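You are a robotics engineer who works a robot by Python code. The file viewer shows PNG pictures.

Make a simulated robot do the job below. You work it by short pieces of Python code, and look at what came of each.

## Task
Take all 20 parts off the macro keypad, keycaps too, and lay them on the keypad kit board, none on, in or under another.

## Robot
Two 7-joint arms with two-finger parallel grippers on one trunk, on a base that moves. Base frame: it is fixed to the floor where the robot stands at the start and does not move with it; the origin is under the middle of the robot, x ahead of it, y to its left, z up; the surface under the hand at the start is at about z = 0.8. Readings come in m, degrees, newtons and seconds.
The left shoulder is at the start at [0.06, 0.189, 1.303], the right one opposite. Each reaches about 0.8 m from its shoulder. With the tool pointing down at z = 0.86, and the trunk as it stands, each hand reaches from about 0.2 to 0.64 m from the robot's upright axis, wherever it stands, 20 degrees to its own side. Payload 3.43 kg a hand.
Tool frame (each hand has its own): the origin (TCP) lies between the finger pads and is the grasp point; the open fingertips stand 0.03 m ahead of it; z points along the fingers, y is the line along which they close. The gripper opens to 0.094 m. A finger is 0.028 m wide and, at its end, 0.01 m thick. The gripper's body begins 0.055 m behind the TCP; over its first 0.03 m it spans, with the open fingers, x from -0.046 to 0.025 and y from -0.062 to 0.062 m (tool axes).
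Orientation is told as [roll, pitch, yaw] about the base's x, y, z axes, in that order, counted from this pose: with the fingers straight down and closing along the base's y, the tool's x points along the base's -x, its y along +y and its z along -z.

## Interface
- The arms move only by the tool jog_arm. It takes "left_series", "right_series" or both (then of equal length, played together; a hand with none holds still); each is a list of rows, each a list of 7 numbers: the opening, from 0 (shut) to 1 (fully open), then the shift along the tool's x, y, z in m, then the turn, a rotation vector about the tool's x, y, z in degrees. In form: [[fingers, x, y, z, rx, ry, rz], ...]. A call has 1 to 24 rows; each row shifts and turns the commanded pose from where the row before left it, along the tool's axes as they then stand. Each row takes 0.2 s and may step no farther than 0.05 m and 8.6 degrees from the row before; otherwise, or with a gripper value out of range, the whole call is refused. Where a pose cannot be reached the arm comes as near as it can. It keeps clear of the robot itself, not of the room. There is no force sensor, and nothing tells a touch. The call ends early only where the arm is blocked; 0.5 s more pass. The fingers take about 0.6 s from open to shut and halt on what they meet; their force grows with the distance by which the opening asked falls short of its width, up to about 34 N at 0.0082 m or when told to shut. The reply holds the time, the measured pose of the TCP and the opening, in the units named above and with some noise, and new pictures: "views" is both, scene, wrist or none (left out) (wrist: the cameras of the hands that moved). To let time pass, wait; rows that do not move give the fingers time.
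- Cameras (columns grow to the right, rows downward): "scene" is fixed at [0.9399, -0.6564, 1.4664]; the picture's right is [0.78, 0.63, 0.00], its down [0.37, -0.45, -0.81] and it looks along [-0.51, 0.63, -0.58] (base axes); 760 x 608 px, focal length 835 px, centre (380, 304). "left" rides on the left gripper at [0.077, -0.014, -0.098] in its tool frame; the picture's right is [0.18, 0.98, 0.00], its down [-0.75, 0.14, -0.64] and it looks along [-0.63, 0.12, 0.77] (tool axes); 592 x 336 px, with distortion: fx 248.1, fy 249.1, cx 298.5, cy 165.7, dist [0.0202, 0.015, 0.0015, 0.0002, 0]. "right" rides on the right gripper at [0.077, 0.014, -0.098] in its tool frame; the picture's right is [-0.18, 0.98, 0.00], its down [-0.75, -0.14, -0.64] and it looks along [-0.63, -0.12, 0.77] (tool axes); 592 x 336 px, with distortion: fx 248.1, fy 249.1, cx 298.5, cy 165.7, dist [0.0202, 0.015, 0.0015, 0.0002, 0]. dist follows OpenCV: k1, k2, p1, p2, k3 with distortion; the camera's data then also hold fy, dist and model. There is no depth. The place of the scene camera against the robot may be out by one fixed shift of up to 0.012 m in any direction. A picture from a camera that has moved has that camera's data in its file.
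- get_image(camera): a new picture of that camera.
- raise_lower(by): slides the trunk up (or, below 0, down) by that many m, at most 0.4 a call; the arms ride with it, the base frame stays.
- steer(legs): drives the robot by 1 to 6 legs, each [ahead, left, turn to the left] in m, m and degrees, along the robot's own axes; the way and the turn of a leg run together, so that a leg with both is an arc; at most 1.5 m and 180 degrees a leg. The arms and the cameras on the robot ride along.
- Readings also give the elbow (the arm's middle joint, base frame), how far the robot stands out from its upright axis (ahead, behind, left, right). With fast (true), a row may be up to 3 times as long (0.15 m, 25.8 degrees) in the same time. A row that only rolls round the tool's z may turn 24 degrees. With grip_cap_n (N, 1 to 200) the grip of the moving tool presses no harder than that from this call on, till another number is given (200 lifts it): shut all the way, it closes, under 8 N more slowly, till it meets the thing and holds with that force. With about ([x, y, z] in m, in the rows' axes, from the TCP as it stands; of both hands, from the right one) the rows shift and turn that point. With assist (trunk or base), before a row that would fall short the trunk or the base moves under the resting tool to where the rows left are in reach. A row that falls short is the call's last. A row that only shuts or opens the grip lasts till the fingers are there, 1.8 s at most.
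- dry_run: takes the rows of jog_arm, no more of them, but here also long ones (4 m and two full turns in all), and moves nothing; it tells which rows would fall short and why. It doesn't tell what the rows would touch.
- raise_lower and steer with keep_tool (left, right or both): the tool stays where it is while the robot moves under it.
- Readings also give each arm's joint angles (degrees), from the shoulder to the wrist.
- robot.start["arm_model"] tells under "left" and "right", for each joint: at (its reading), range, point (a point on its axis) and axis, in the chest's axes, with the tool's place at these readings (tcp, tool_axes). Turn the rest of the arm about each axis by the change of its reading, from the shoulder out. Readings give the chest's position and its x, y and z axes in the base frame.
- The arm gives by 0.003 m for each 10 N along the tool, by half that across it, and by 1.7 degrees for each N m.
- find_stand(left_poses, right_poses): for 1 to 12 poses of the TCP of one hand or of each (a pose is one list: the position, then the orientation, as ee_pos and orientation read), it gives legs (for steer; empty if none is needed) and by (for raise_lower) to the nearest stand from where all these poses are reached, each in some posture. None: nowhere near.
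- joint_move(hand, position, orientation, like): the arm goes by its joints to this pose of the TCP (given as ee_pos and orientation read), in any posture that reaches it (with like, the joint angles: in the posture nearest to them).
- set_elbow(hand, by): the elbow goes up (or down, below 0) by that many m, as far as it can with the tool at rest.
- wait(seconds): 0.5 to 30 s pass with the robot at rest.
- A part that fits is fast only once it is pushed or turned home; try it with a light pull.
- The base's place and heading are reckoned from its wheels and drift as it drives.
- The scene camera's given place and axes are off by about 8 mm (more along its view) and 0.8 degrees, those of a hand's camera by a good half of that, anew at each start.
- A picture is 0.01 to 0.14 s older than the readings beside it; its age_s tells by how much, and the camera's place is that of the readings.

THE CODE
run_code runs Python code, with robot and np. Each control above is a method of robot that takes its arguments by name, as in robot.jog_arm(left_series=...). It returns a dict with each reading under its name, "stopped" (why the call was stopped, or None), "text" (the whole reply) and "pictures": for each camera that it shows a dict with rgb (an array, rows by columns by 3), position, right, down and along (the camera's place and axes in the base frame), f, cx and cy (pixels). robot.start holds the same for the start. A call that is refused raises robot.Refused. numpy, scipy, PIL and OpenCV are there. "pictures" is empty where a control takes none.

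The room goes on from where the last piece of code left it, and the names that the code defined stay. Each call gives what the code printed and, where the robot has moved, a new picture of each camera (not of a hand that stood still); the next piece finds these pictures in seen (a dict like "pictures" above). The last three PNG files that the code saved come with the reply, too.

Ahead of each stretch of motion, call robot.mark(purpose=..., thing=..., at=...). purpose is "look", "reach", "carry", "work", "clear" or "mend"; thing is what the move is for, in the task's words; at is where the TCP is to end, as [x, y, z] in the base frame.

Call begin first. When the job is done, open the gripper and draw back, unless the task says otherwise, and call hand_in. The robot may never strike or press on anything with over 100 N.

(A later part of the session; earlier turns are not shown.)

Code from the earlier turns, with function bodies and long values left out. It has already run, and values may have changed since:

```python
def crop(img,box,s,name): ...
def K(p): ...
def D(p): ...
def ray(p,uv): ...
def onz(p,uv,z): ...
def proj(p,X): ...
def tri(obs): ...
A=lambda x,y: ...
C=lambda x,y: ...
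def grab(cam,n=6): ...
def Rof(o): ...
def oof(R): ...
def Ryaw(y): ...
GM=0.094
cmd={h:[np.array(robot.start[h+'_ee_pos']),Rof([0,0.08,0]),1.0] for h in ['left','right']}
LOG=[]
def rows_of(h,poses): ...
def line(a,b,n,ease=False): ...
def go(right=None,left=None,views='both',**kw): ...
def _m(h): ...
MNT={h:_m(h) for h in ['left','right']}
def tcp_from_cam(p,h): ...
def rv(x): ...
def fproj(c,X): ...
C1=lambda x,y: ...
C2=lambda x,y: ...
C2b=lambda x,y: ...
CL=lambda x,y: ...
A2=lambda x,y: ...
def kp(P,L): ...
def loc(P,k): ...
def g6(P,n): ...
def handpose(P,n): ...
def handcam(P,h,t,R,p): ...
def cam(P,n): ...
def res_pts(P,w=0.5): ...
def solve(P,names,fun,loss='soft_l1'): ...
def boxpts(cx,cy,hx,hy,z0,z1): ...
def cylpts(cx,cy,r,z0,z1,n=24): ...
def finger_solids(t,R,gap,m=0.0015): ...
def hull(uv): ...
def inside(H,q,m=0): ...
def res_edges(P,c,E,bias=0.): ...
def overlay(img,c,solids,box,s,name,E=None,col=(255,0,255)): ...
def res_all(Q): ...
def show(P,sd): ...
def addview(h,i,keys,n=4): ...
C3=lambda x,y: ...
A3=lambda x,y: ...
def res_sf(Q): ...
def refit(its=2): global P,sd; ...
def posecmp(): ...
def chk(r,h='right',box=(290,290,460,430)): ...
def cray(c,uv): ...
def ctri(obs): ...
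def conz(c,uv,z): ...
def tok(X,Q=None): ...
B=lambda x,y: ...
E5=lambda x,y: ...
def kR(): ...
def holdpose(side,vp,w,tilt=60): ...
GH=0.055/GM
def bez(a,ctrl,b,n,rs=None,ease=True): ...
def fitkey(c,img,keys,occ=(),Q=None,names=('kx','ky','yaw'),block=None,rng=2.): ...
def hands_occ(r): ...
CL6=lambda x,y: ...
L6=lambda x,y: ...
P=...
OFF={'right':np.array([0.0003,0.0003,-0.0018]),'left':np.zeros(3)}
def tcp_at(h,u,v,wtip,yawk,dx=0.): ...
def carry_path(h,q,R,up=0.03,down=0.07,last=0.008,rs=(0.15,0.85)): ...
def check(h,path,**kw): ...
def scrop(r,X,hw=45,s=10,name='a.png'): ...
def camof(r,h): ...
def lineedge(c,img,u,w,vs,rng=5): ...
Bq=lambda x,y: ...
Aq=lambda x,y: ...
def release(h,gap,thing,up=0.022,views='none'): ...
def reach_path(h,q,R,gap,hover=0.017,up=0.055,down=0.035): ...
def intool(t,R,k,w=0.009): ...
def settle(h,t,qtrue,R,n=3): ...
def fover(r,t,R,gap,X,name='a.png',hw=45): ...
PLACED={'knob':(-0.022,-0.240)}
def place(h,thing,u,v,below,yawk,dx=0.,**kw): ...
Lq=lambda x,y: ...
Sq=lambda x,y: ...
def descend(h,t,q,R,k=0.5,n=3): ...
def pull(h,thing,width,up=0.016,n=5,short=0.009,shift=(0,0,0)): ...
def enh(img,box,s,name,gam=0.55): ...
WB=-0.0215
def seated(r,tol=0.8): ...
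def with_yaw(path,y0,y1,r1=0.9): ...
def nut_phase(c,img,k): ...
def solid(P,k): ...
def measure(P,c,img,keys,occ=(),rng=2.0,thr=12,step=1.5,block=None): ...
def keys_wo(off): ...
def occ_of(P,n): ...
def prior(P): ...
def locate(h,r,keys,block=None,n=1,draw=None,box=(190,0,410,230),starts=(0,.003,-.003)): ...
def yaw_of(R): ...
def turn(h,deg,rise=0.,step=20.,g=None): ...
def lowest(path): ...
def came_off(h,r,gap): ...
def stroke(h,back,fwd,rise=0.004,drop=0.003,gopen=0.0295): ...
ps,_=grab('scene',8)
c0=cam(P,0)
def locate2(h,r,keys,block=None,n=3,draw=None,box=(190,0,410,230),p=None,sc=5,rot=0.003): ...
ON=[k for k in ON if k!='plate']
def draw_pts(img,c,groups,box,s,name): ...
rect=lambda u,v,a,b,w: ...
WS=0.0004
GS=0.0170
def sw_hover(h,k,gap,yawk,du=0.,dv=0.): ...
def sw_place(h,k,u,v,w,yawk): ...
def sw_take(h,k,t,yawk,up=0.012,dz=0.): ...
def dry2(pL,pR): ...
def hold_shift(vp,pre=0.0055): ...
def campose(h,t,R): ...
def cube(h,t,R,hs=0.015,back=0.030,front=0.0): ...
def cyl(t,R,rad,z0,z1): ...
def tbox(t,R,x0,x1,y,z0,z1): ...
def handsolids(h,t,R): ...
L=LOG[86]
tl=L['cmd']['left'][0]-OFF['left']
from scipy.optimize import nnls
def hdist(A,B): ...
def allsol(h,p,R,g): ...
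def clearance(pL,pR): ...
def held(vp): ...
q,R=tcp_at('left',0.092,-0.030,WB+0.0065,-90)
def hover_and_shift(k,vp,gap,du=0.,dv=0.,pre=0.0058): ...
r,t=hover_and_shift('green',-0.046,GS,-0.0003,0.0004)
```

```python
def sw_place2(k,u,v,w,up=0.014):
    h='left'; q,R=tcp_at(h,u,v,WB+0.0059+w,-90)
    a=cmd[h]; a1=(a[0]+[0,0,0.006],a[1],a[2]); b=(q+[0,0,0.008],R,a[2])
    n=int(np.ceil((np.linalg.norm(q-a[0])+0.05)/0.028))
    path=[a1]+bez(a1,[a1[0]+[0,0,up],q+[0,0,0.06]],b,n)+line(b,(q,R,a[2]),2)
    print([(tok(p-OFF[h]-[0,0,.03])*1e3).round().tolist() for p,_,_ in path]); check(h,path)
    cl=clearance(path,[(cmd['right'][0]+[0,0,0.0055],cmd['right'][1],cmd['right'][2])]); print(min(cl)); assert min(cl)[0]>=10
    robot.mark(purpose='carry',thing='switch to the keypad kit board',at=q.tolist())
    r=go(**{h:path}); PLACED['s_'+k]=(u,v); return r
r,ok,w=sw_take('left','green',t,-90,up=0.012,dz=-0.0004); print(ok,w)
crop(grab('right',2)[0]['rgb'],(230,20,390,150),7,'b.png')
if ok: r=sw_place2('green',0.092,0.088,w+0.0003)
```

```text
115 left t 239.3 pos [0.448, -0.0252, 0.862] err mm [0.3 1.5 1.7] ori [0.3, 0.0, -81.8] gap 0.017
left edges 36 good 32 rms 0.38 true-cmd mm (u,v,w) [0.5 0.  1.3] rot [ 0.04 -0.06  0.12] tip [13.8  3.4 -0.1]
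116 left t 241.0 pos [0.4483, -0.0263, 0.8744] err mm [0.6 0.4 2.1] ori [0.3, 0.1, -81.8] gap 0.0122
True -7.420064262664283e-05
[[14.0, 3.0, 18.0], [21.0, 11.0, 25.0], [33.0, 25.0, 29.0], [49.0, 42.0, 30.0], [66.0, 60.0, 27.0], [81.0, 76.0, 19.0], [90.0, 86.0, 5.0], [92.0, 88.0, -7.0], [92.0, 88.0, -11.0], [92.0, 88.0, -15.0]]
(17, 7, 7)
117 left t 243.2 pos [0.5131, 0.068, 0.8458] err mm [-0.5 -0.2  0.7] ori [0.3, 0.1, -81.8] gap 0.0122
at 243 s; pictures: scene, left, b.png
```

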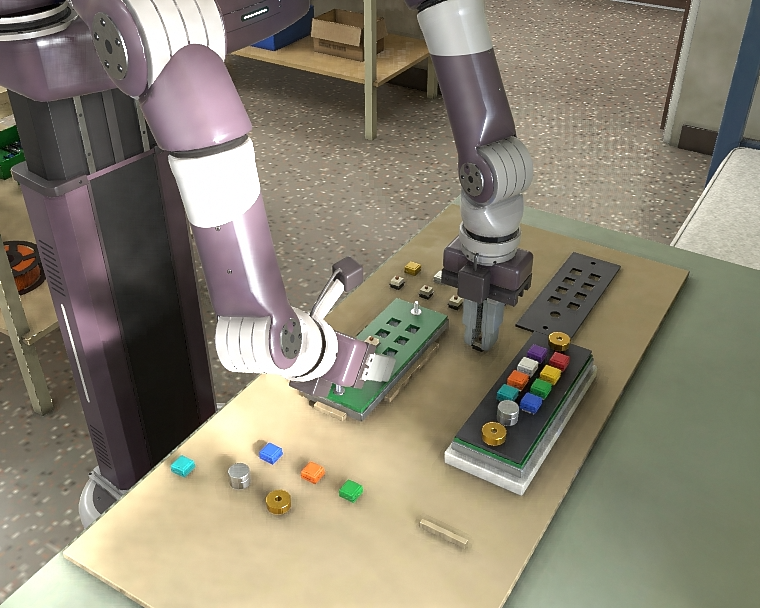

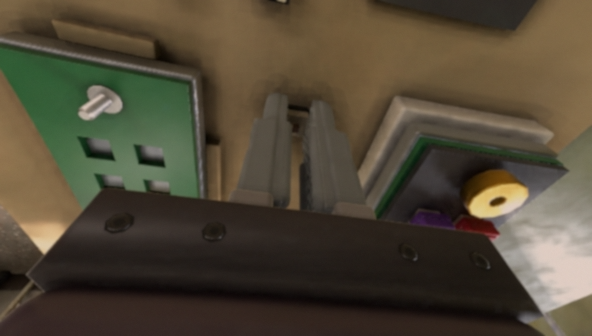

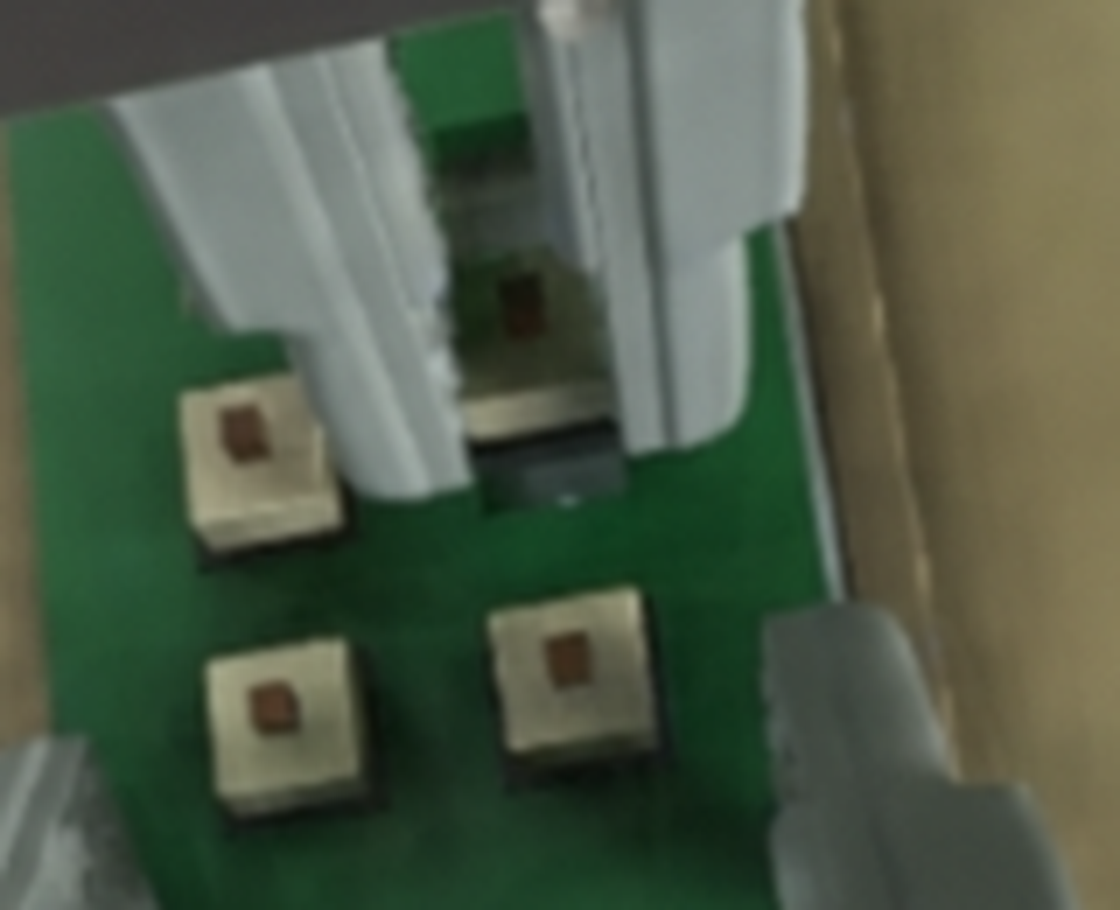

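```python
def sw_hover2(k,gap,du=0.,dv=0.):
    h='left'; u,v,_=loc(P,k); q,R=tcp_at(h,u+du,v+dv,WS,-90)
    path=reach_path(h,q,R,gap,hover=0.017,up=0.04,down=0.03); check(h,path)
    print([(tok(p-OFF[h]-[0,0,.03])*1e3).round().tolist() for p,_,_ in path])
    cl=clearance(path,[(cmd['right'][0]+[0,0,0.0055],cmd['right'][1],cmd['right'][2])]); print(min(cl)); assert min(cl)[0]>=10
    robot.mark(purpose='reach',thing='switch (under the %s keycap)'%k,at=q.tolist())
    r=go(**{h:path}); t,Rm,c=locate2(h,r,ON,n=3,draw='a.png'); print('in tool',intool(t,Rm,k,0.003))
    return r,t
r=release('left',0.020,'switch',up=0.018)
r,t=sw_hover2('orange',0.020,-0.0003,0.0008)
```

```text
118 left t 244.7 pos [0.513, 0.0679, 0.8642] err mm [-0.6 -0.3  1.1] ori [0.4, 0.2, -81.9] gap 0.0201
[[86.0, 83.0, 18.0], [66.0, 67.0, 30.0], [42.0, 47.0, 36.0], [16.0, 27.0, 36.0], [-5.0, 10.0, 30.0], [-14.0, 3.0, 17.0]]
(17, 5, 5)
119 left t 246.4 pos [0.4212, -0.0302, 0.8795] err mm [0.4 0.7 1.7] ori [0.5, 0.2, -81.8] gap 0.0201
left edges 39 good 36 rms 0.35 true-cmd mm (u,v,w) [ 0.6 -0.5  1.7] rot [ 0.16 -0.19  0.18] tip [-13.2   2.5  17.9]
in tool [-0.6 -0.3 44.9]
at 246 s; pictures: scene, left, a.png
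```

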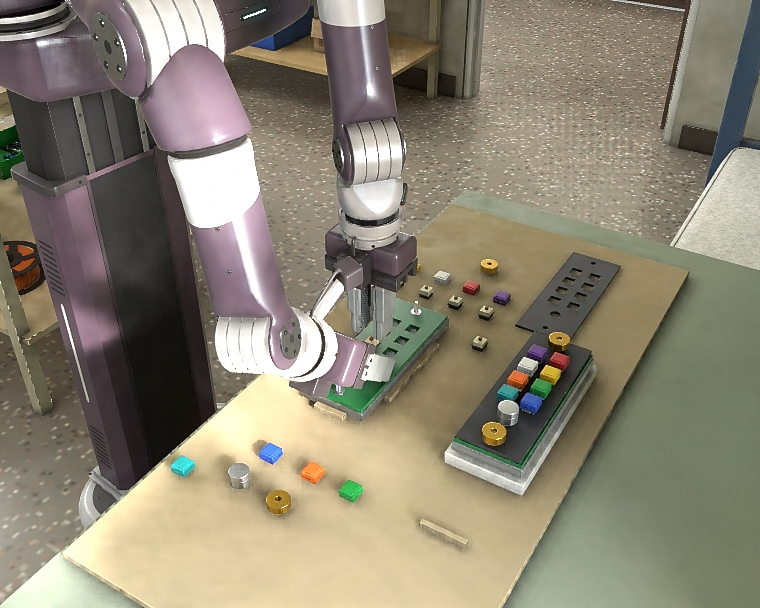

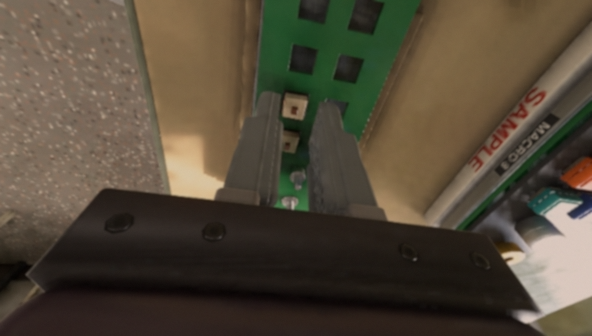

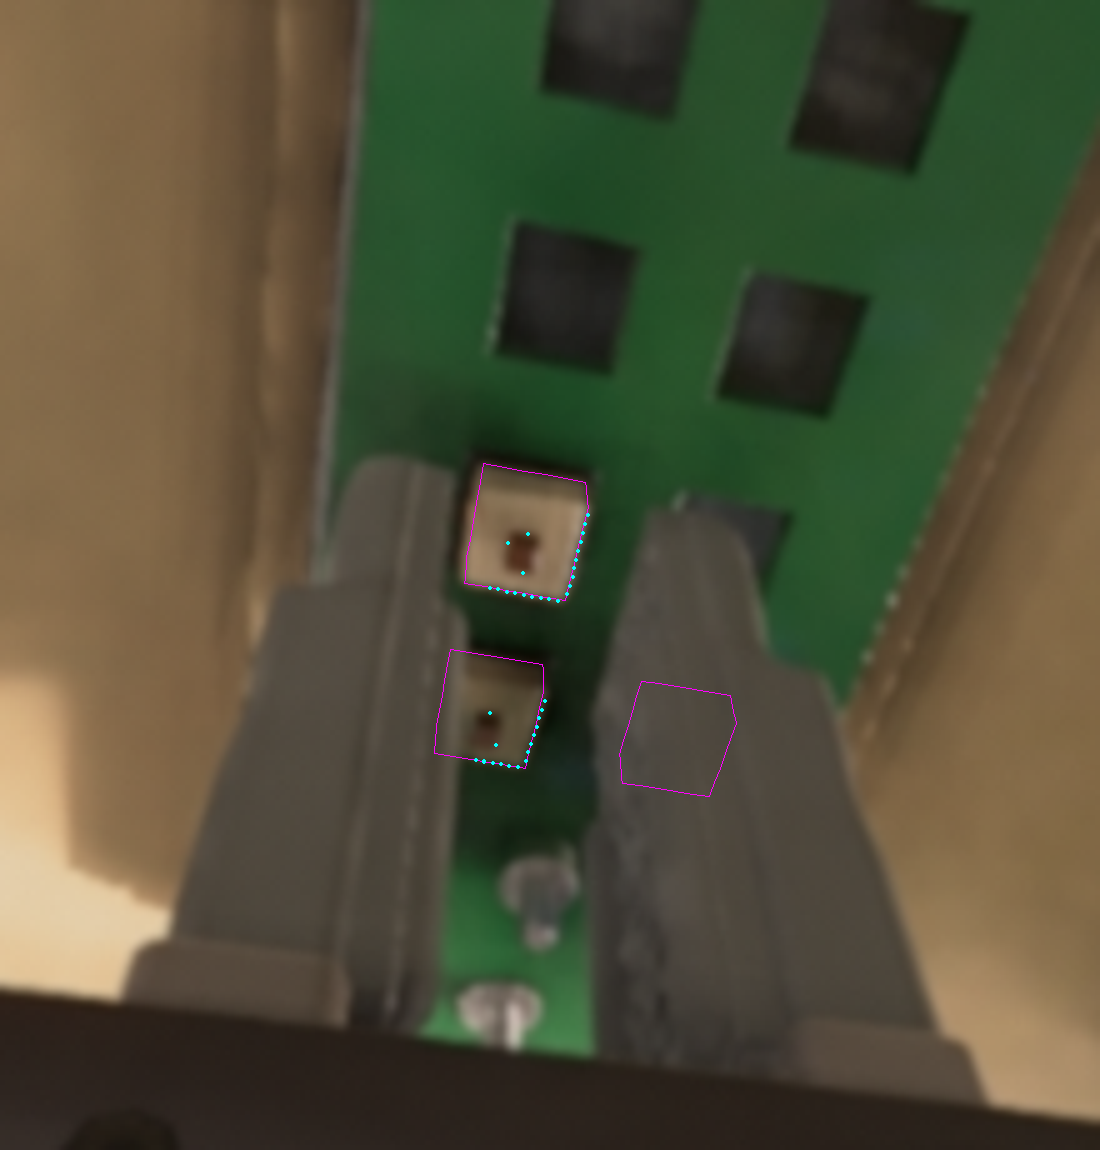

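```python
r,ok,w=sw_take('left','orange',t,-90,up=0.012,dz=-0.0004); print(ok,w)
crop(grab('right',2)[0]['rgb'],(230,20,390,150),7,'b.png')
if ok: r=sw_place2('orange',0.092,0.047,w+0.0003)
```

```text
120 left t 247.3 pos [0.4213, -0.0314, 0.8627] err mm [0.4 0.1 2.4] ori [0.3, 0.2, -81.8] gap 0.0201
left edges 48 good 40 rms 0.43 true-cmd mm (u,v,w) [ 0.2 -0.5  1.9] rot [ 0.08 -0.16  0.14] tip [-13.6   1.9   0.6]
121 left t 249.1 pos [0.4206, -0.0312, 0.8742] err mm [-0.3  0.3  1.9] ori [0.3, 0.3, -81.8] gap 0.0122
True 0.0005766108103694156
[[-14.0, 2.0, 18.0], [-2.0, 7.0, 26.0], [20.0, 16.0, 30.0], [46.0, 27.0, 30.0], [71.0, 38.0, 23.0], [88.0, 45.0, 8.0], [92.0, 47.0, -7.0], [92.0, 47.0, -11.0], [92.0, 47.0, -15.0]]
(16, 5, 5)
122 left t 251.3 pos [0.5188, 0.0296, 0.8478] err mm [-0.5  2.   2.1] ori [0.3, 0.2, -81.8] gap 0.0122
at 251 s; pictures: scene, left, b.png
```

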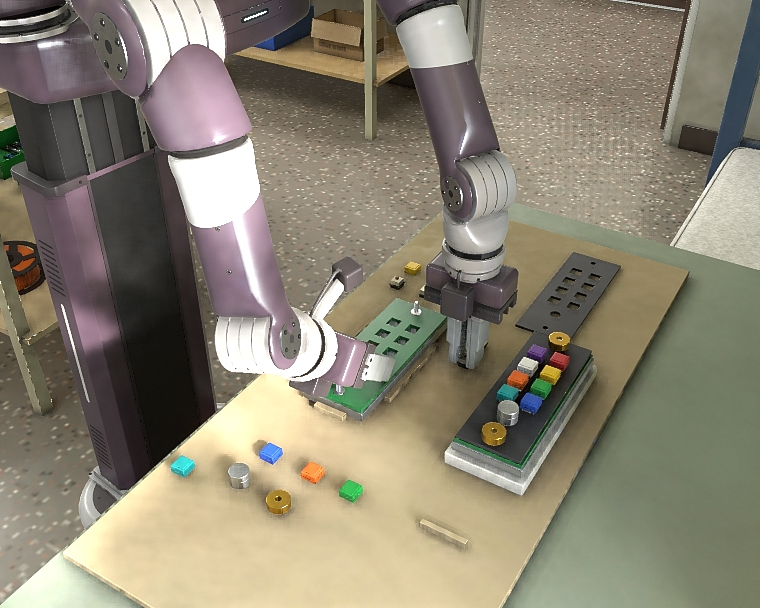

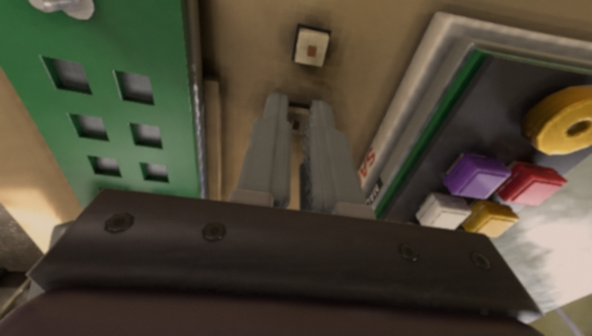

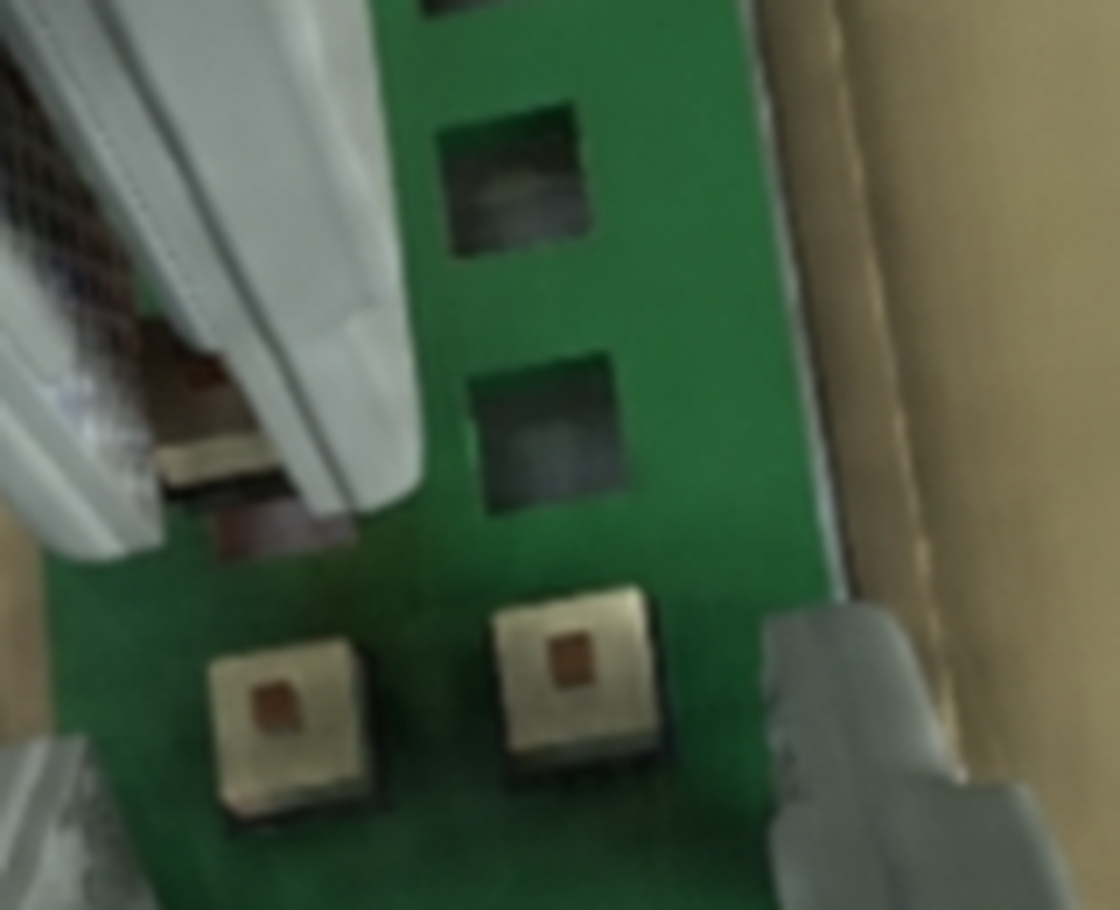

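```python
r=release('left',GS,'switch',up=0.018)
r,t=hover_and_shift('blue',-0.071,GS,-0.0003,0.0006,pre=0.0065)
```

```text
123 left t 252.5 pos [0.5194, 0.0285, 0.8652] err mm [0.1 0.9 1.5] ori [0.3, 0.2, -81.8] gap 0.0173
[(65, 6, 7), (54, 5, 7), (44, 5, 7), (41, 5, 7), (32, 7, 7), (21, 7, 7), (15, 7, 7)]
[[81.0, 31.0, 14.0], [71.0, 22.0, 26.0], [55.0, 8.0, 34.0], [37.0, -8.0, 37.0], [21.0, -23.0, 35.0], [8.0, -35.0, 27.0], [4.0, -38.0, 16.0]]
124 right t 254.5 pos [0.4466, -0.1166, 0.8573] err mm [-0.6 -1.1  7.4] ori [0.1, 49.7, -82.0] gap 0.0551
124 left t 254.5 pos [0.4507, -0.0531, 0.8789] err mm [-0.3  0.8  1.1] ori [0.2, 0.2, -81.8] gap 0.0173
left edges 28 good 26 rms 0.33 true-cmd mm (u,v,w) [-0.1 -0.   0.4] rot [ 0.11 -0.07  0.11] tip [ 12.9 -24.   16.6]
in tool [-0.9  0.5 43.6]
right edges 8 good 7 rms 0.19 true-cmd mm (u,v,w) [-1.3  0.4  3.9] rot [0.36 0.09 0.02] tip [ -0.7 -61.3   2.6]
[11.3, 86.0, 14.3, 63.9, 59.8, 56.4, 18.0]
at 255 s; pictures: scene, right, left, a.png, b.png
```

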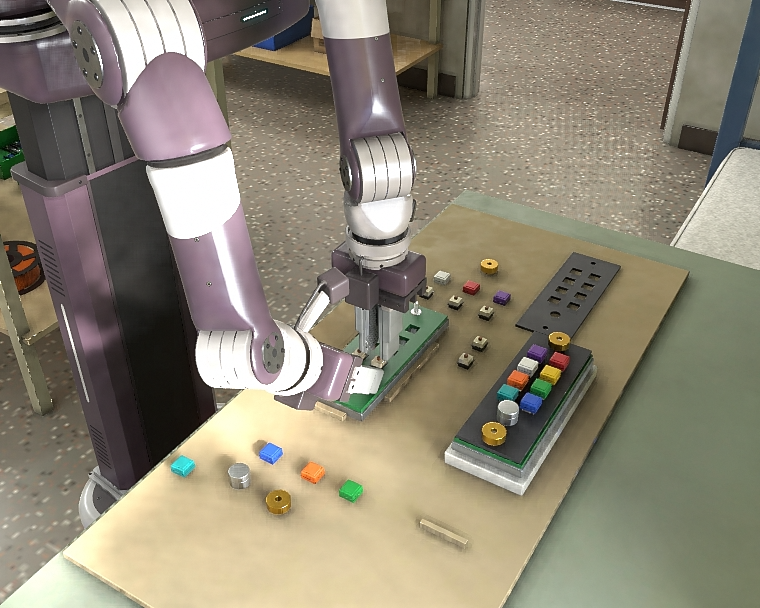

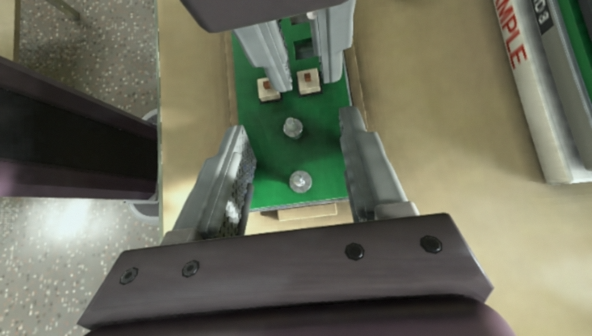

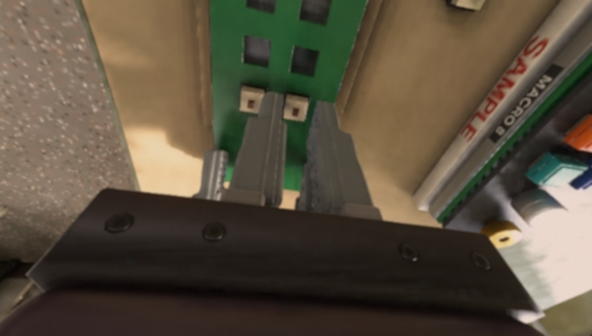

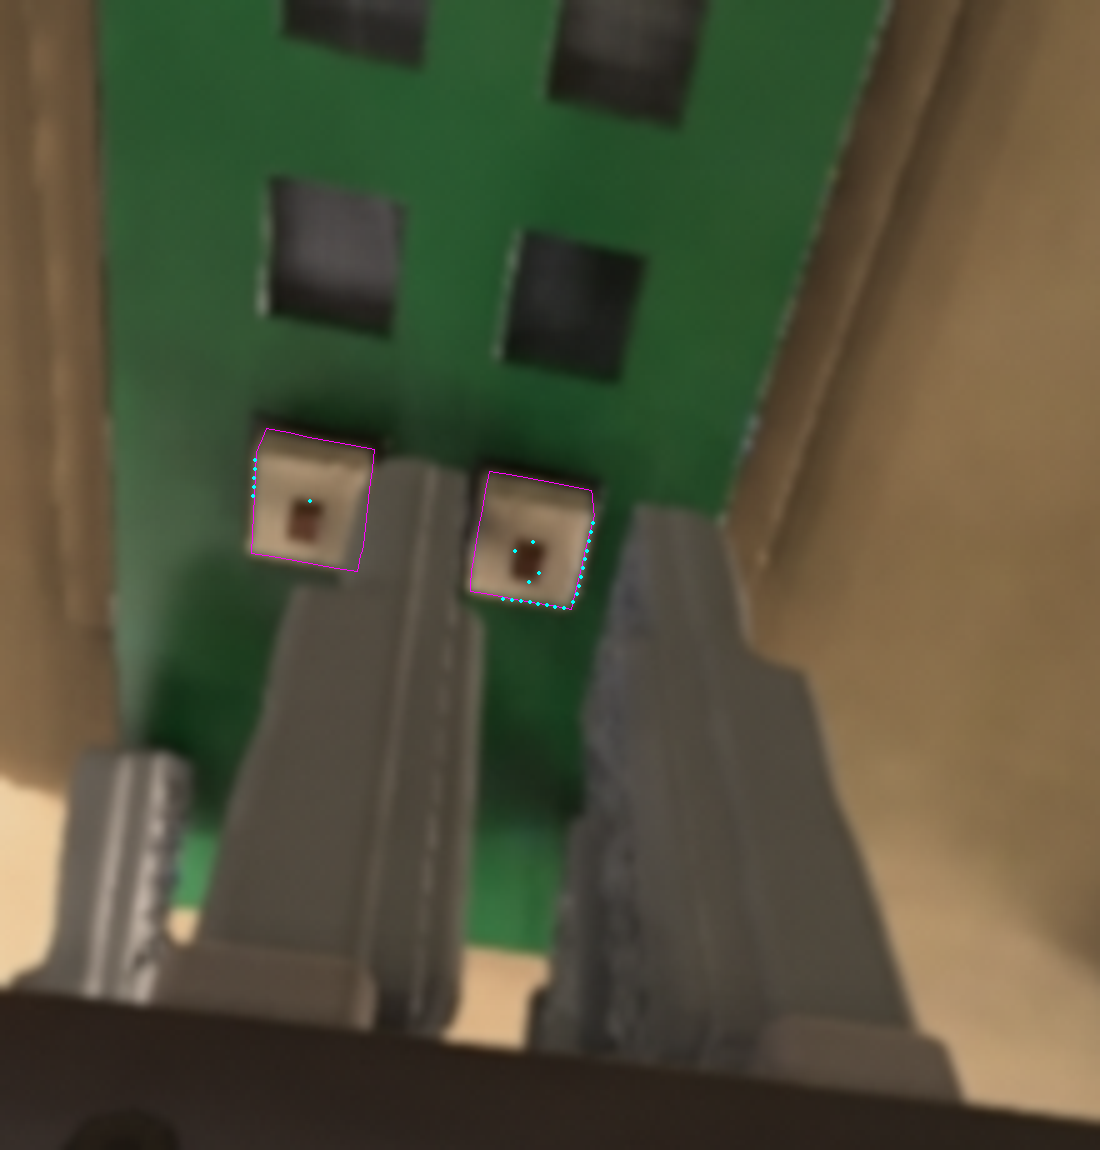

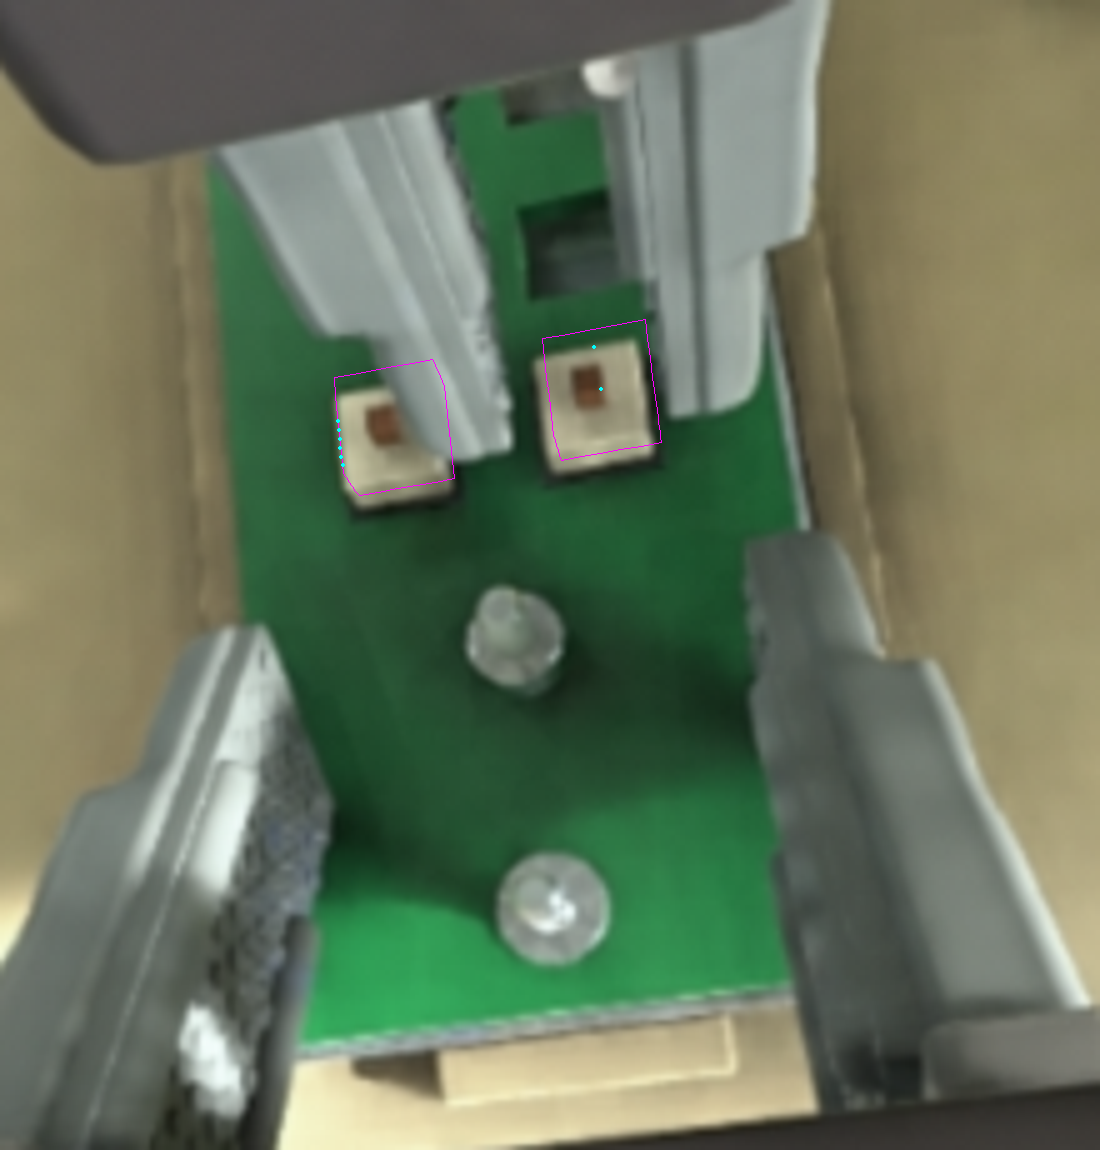

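```python
r,ok,w=sw_take('left','blue',t,-90,up=0.011,dz=-0.0001); print(ok,w)
crop(grab('right',2)[0]['rgb'],(230,20,390,150),7,'b.png')
crop(grab('scene',4)[0]['rgb'],(295,280,460,430),7,'c.png')
```

```text
125 left t 255.5 pos [0.4504, -0.0546, 0.8621] err mm [-1.2 -0.1  1.1] ori [0.2, 0.2, -81.9] gap 0.0173
left edges 22 good 18 rms 0.32 true-cmd mm (u,v,w) [-0.   0.3  1.7] rot [ 0.14 -0.1   0.08] tip [ 13.4 -24.4   1. ]
126 left t 257.3 pos [0.451, -0.0536, 0.8736] err mm [-0.6  0.9  1.6] ori [0.2, 0.2, -81.9] gap 0.0122
True 0.001041016666577188
at 257 s; pictures: scene, left, b.png, c.png
```

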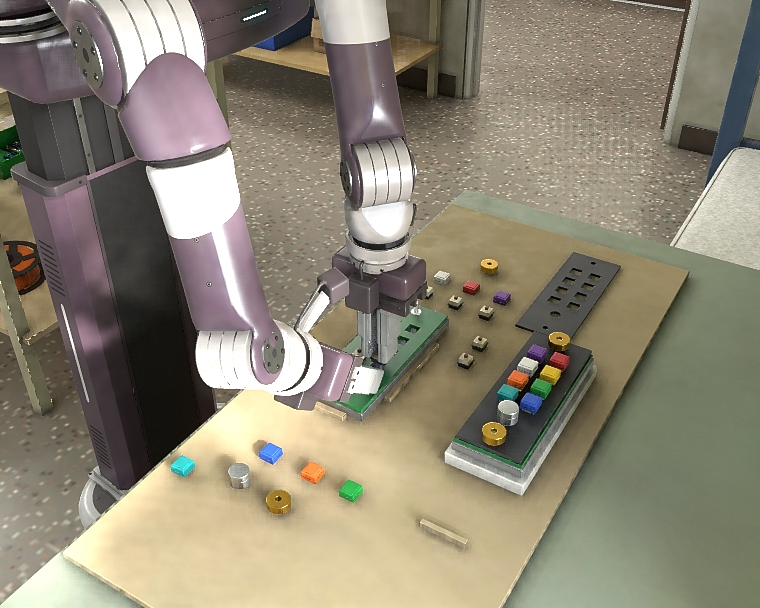

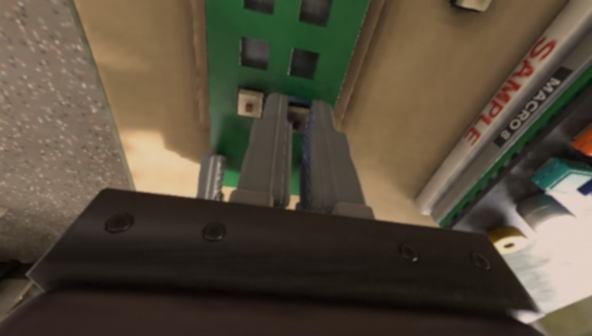

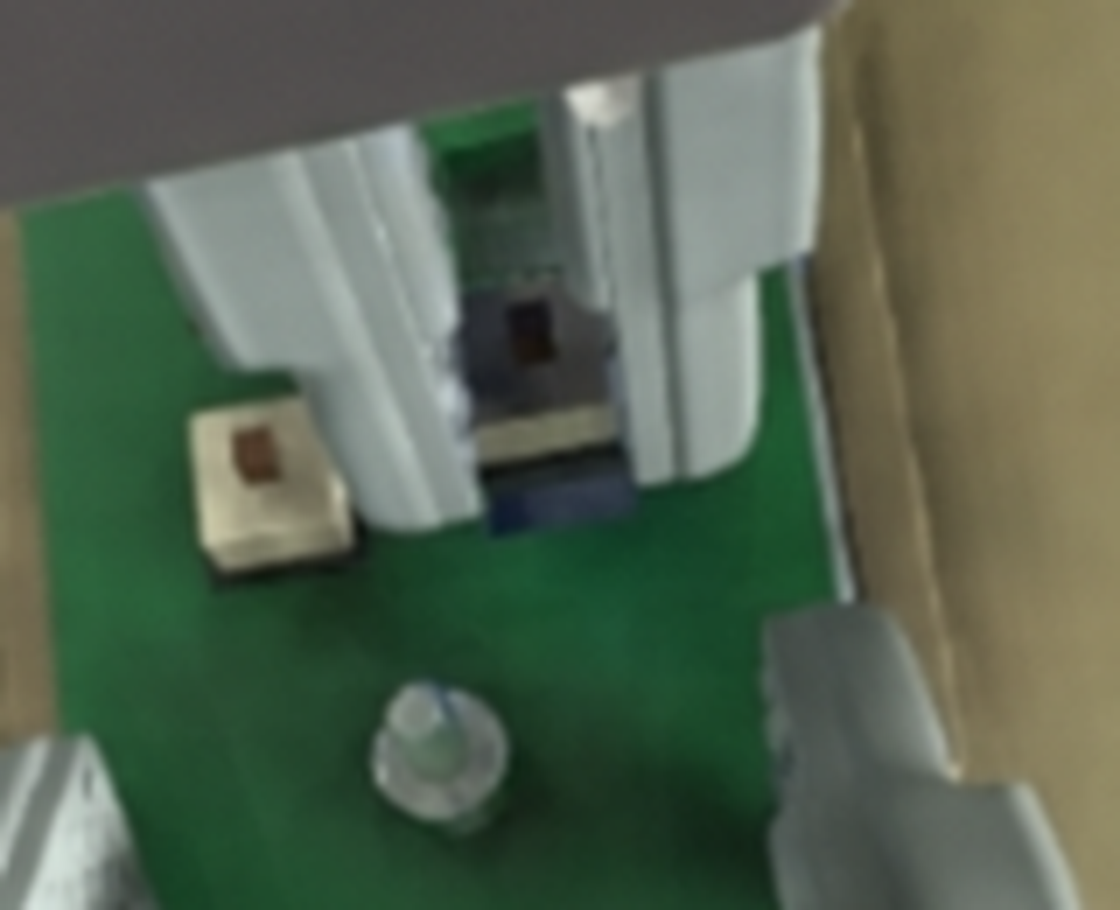

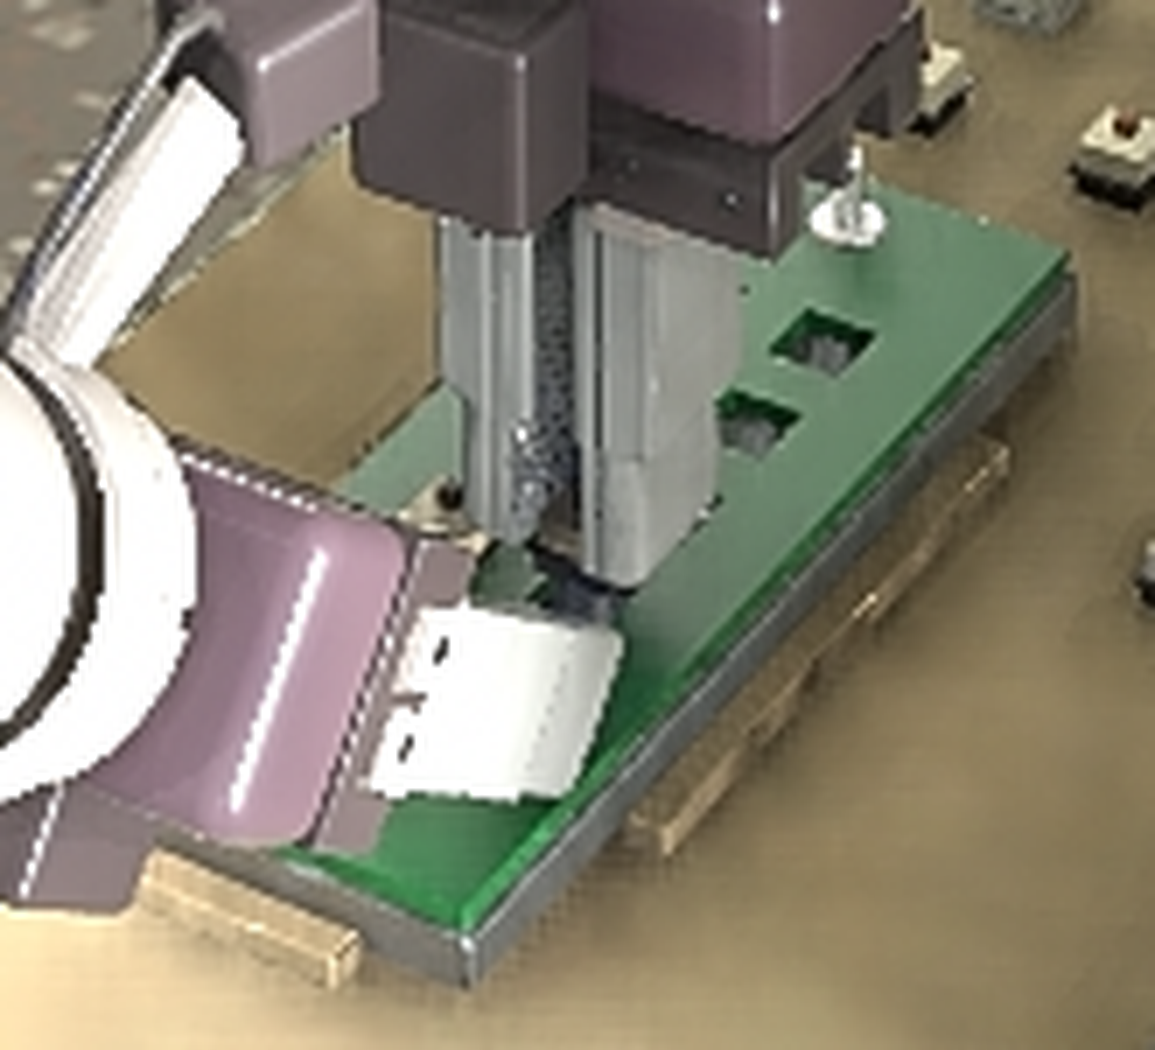

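```python
r=sw_place2('blue',0.092,0.006,w+0.0002)
assert abs(r['left_finger_gap']-0.0122)<0.0012
r=release('left',0.020,'switch',up=0.018)
r,t=sw_hover2('teal',0.020,-0.0003,0.0010)
```

```text
[[14.0, -25.0, 18.0], [25.0, -20.0, 27.0], [47.0, -12.0, 30.0], [73.0, -2.0, 26.0], [89.0, 5.0, 9.0], [92.0, 6.0, -6.0], [92.0, 6.0, -10.0], [92.0, 6.0, -14.0]]
(14, 7, 7)
127 left t 259.5 pos [0.5244, -0.0141, 0.8485] err mm [-0.6 -1.1  2.4] ori [0.3, 0.2, -81.9] gap 0.0122
128 left t 261.4 pos [0.5248, -0.0108, 0.8664] err mm [-0.2  2.2  2.3] ori [0.3, 0.2, -81.9] gap 0.0203
[[84.0, 4.0, 21.0], [58.0, -4.0, 34.0], [26.0, -13.0, 37.0], [-2.0, -21.0, 32.0], [-14.0, -24.0, 17.0]]
(15, 5, 5)
129 left t 262.8 pos [0.4241, -0.0571, 0.8788] err mm [-0.3  0.1  1. ] ori [0.3, 0.0, -81.8] gap 0.0203
left edges 24 good 22 rms 0.36 true-cmd mm (u,v,w) [-0.6 -0.6  1.2] rot [ 0.02 -0.15  0.13] tip [-14.3 -24.3  17.4]
in tool [-0.6  0.9 44.4]
at 263 s; pictures: scene, left, a.png
```

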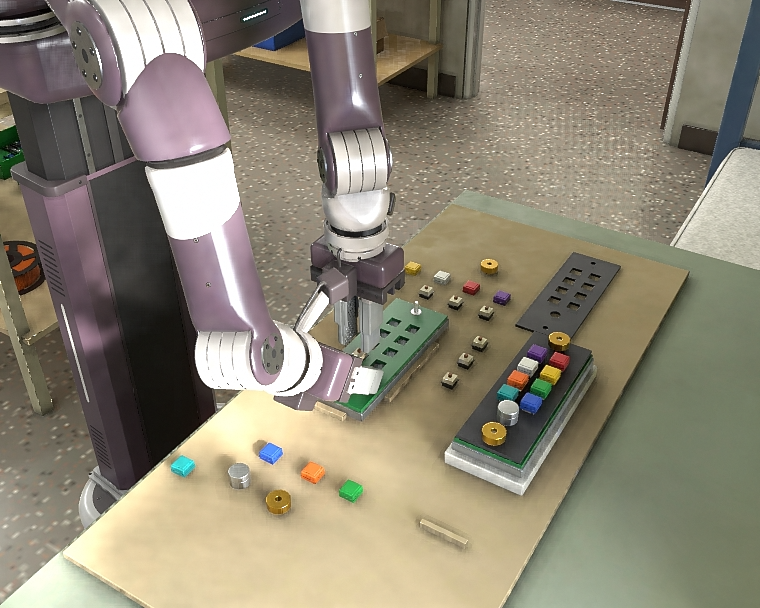

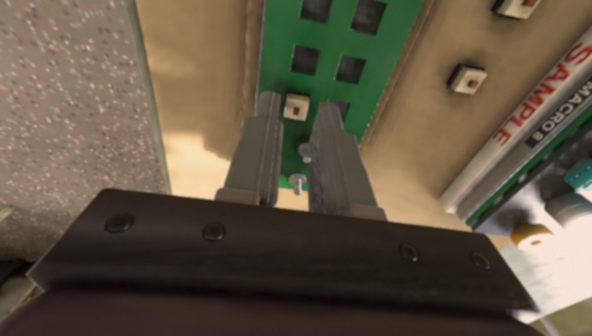

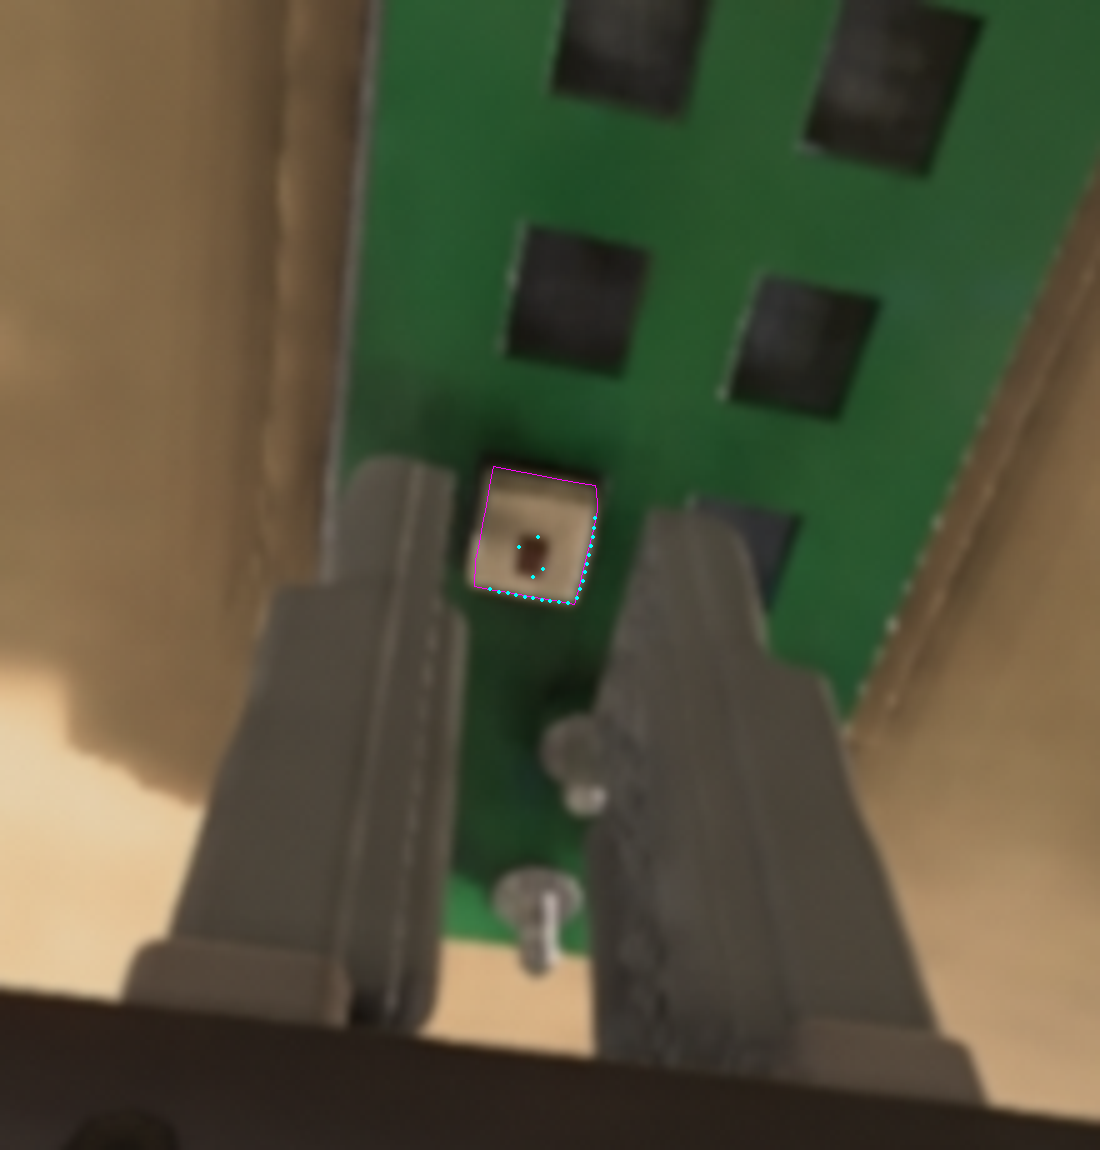

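```python
r,ok,w=sw_take('left','teal',t,-90,up=0.012,dz=-0.0003); print(ok,w)
crop(grab('right',2)[0]['rgb'],(230,20,390,150),7,'b.png')
h='left'; q,R=tcp_at(h,0.092,-0.035,WB+0.0059+w+0.0002,-90)
a=cmd[h]; a1=(a[0]+[0,0,0.006],a[1],a[2]); b=(q+[0,0,0.008],R,a[2])
pL=[a1]+bez(a1,[a1[0]+[0,0,0.014],q+[0,0,0.06]],b,7)+line(b,(q,R,a[2]),2)
a=cmd['right']; ph,Rr=holdpose(-1,-0.150,0.115,30); ph=ph+kR()@[-0.06,0,0]
a1=(a[0]+[0,0,0.012],a[1],a[2])
pR=[a1]+bez(a1,[a1[0]+kR()@[0,-0.012,0.06]],(ph,Rr,1.0),9,(0.15,1.0))
print(clearance(pL,pR)); print(lowest(pR).tolist()); print(dry2(pL,pR))
```

```text
130 left t 263.9 pos [0.4258, -0.0574, 0.8636] err mm [0.5 0.4 3. ] ori [0.3, 0.0, -81.8] gap 0.0203
left edges 27 good 24 rms 0.42 true-cmd mm (u,v,w) [ 0.4 -0.3  1.2] rot [ 0.03 -0.13  0.15] tip [-12.6 -24.6   0.1]
131 left t 265.8 pos [0.4266, -0.0573, 0.8748] err mm [1.3 0.5 2.2] ori [0.2, 0.1, -81.8] gap 0.0122
True 5.516204658462254e-05
[(14, 5, 5), (21, 5, 5), (17, 8, 7), (22, 6, 7), (19, 1, 8), (30, 10, 7), (45, 2, 7), (59, 2, 7), (71, 2, 7), (80, 2, 7)]
[[-27.0, -71.0, -0.0, 1.0, -108.0, 153.0], [-30.0, -74.0, 11.0, 0.0, -110.0, 163.0], [-34.0, -79.0, 24.0, -2.0, -111.0, 178.0], [-41.0, -87.0, 41.0, -7.0, -113.0, 196.0], [-50.0, -98.0, 58.0, -14.0, -117.0, 213.0], [-62.0, -109.0, 74.0, -24.0, -122.0, 230.0], [-75.0, -122.0, 88.0, -35.0, -127.0, 245.0], [-88.0, -133.0, 100.0, -45.0, -132.0, 257.0], [-9.0, -143.0, 109.0, -54.0, -135.0, 266.0], [-107.0, -150.0, 115.0, -60.0, -135.0, 271.0]]
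every row is in reach
at 266 s; pictures: scene, left, b.png
```

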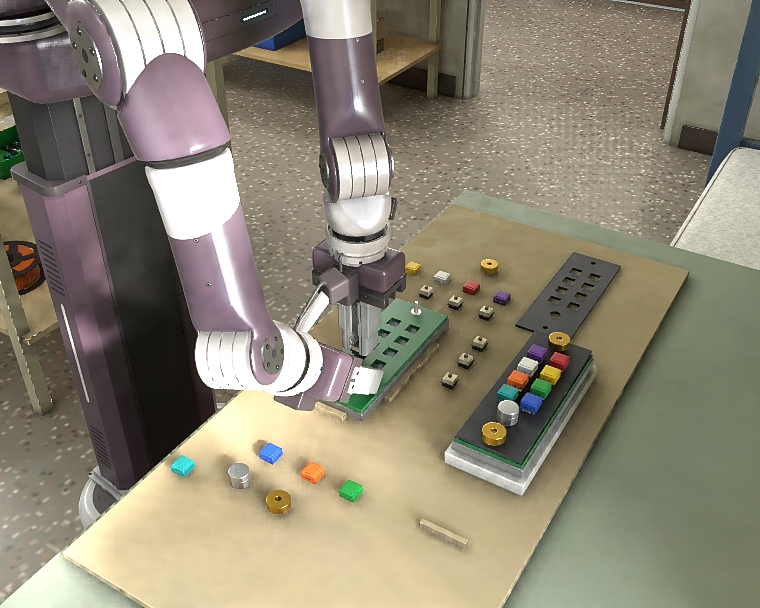

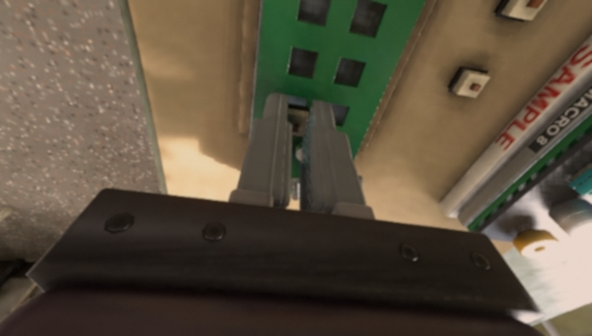

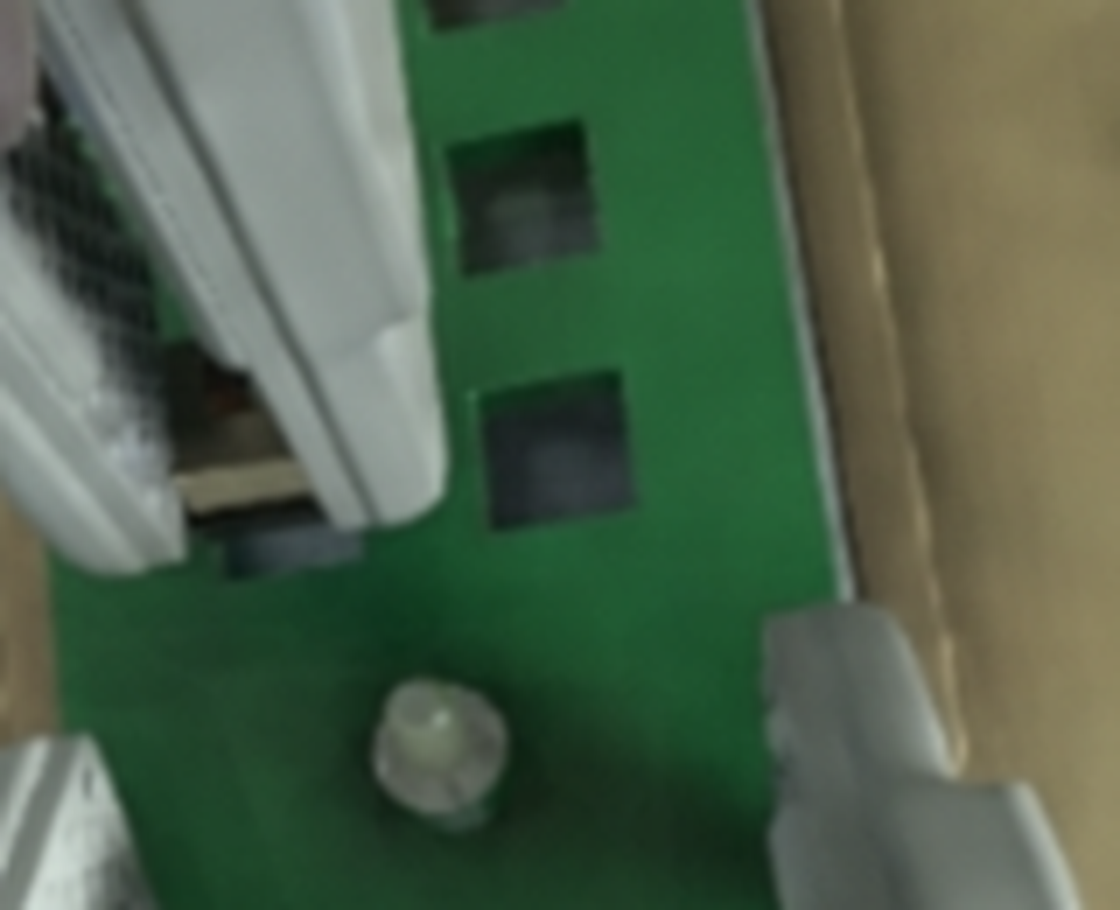

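```python
assert ok
robot.mark(purpose='carry',thing='switch to the keypad kit board, while the other hand draws back',at=q.tolist())
r=go(left=pL,right=pR); PLACED['s_teal']=(0.092,-0.035)
print(r['right_joint angles'])
# plan the left hand's way out
p,R,g=cmd['left']; qe,_=tcp_at('left',-0.060,0.150,0.150,-90)
o=[(p,R,0.021/GM),(p,R,0.021/GM),(p+[0,0,0.007],R,0.021/GM),(p+[0,0,0.022],R,0.021/GM)]
out=o+bez(o[-1],[o[-1][0]+[0,0,0.10]],(qe,R,1.0),9)
print(lowest(out)[:,:3].tolist()); print(clearance(out,[tuple(cmd['right'])])); check('left',out)
print(fproj(c0,np.array([qe-[0,0,.03],qe,qe+[0,0,.07]])))
```

```text
132 right t 268.6 pos [0.3956, -0.1918, 0.9827] err mm [-1.1  0.   3.2] ori [0.2, 30.3, -82.0] gap 0.0939
132 left t 268.6 pos [0.5298, -0.0534, 0.8477] err mm [-0.8  0.2  2.6] ori [0.2, 0.1, -81.8] gap 0.0122
[16.7, 52.3, 12.8, 105.6, 53.2, 34.9, 14.3]
[[81.0, -49.0, -17.0], [81.0, -49.0, -17.0], [81.0, -49.0, -10.0], [81.0, -49.0, 5.0], [76.0, -47.0, 26.0], [63.0, -37.0, 53.0], [43.0, -17.0, 79.0], [17.0, 10.0, 100.0], [-12.0, 40.0, 117.0], [-41.0, 70.0, 130.0], [-68.0, 98.0, 139.0], [-90.0, 120.0, 145.0], [-107.0, 136.0, 149.0]]
[(80, 2, 7), (80, 2, 7), (79, 2, 7), (78, 2, 7), (79, 2, 7), (84, 2, 7), (97, 1, 7), (118, 1, 7), (135, 1, 0), (156, 1, 0), (177, 1, 0), (195, 1, 0), (208, 1, 0)]
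[[402.24221619 172.38117863]
 [402.74837173 150.2659792 ]
 [404.00019992  95.57048003]]
at 269 s; pictures: scene, right, left
```

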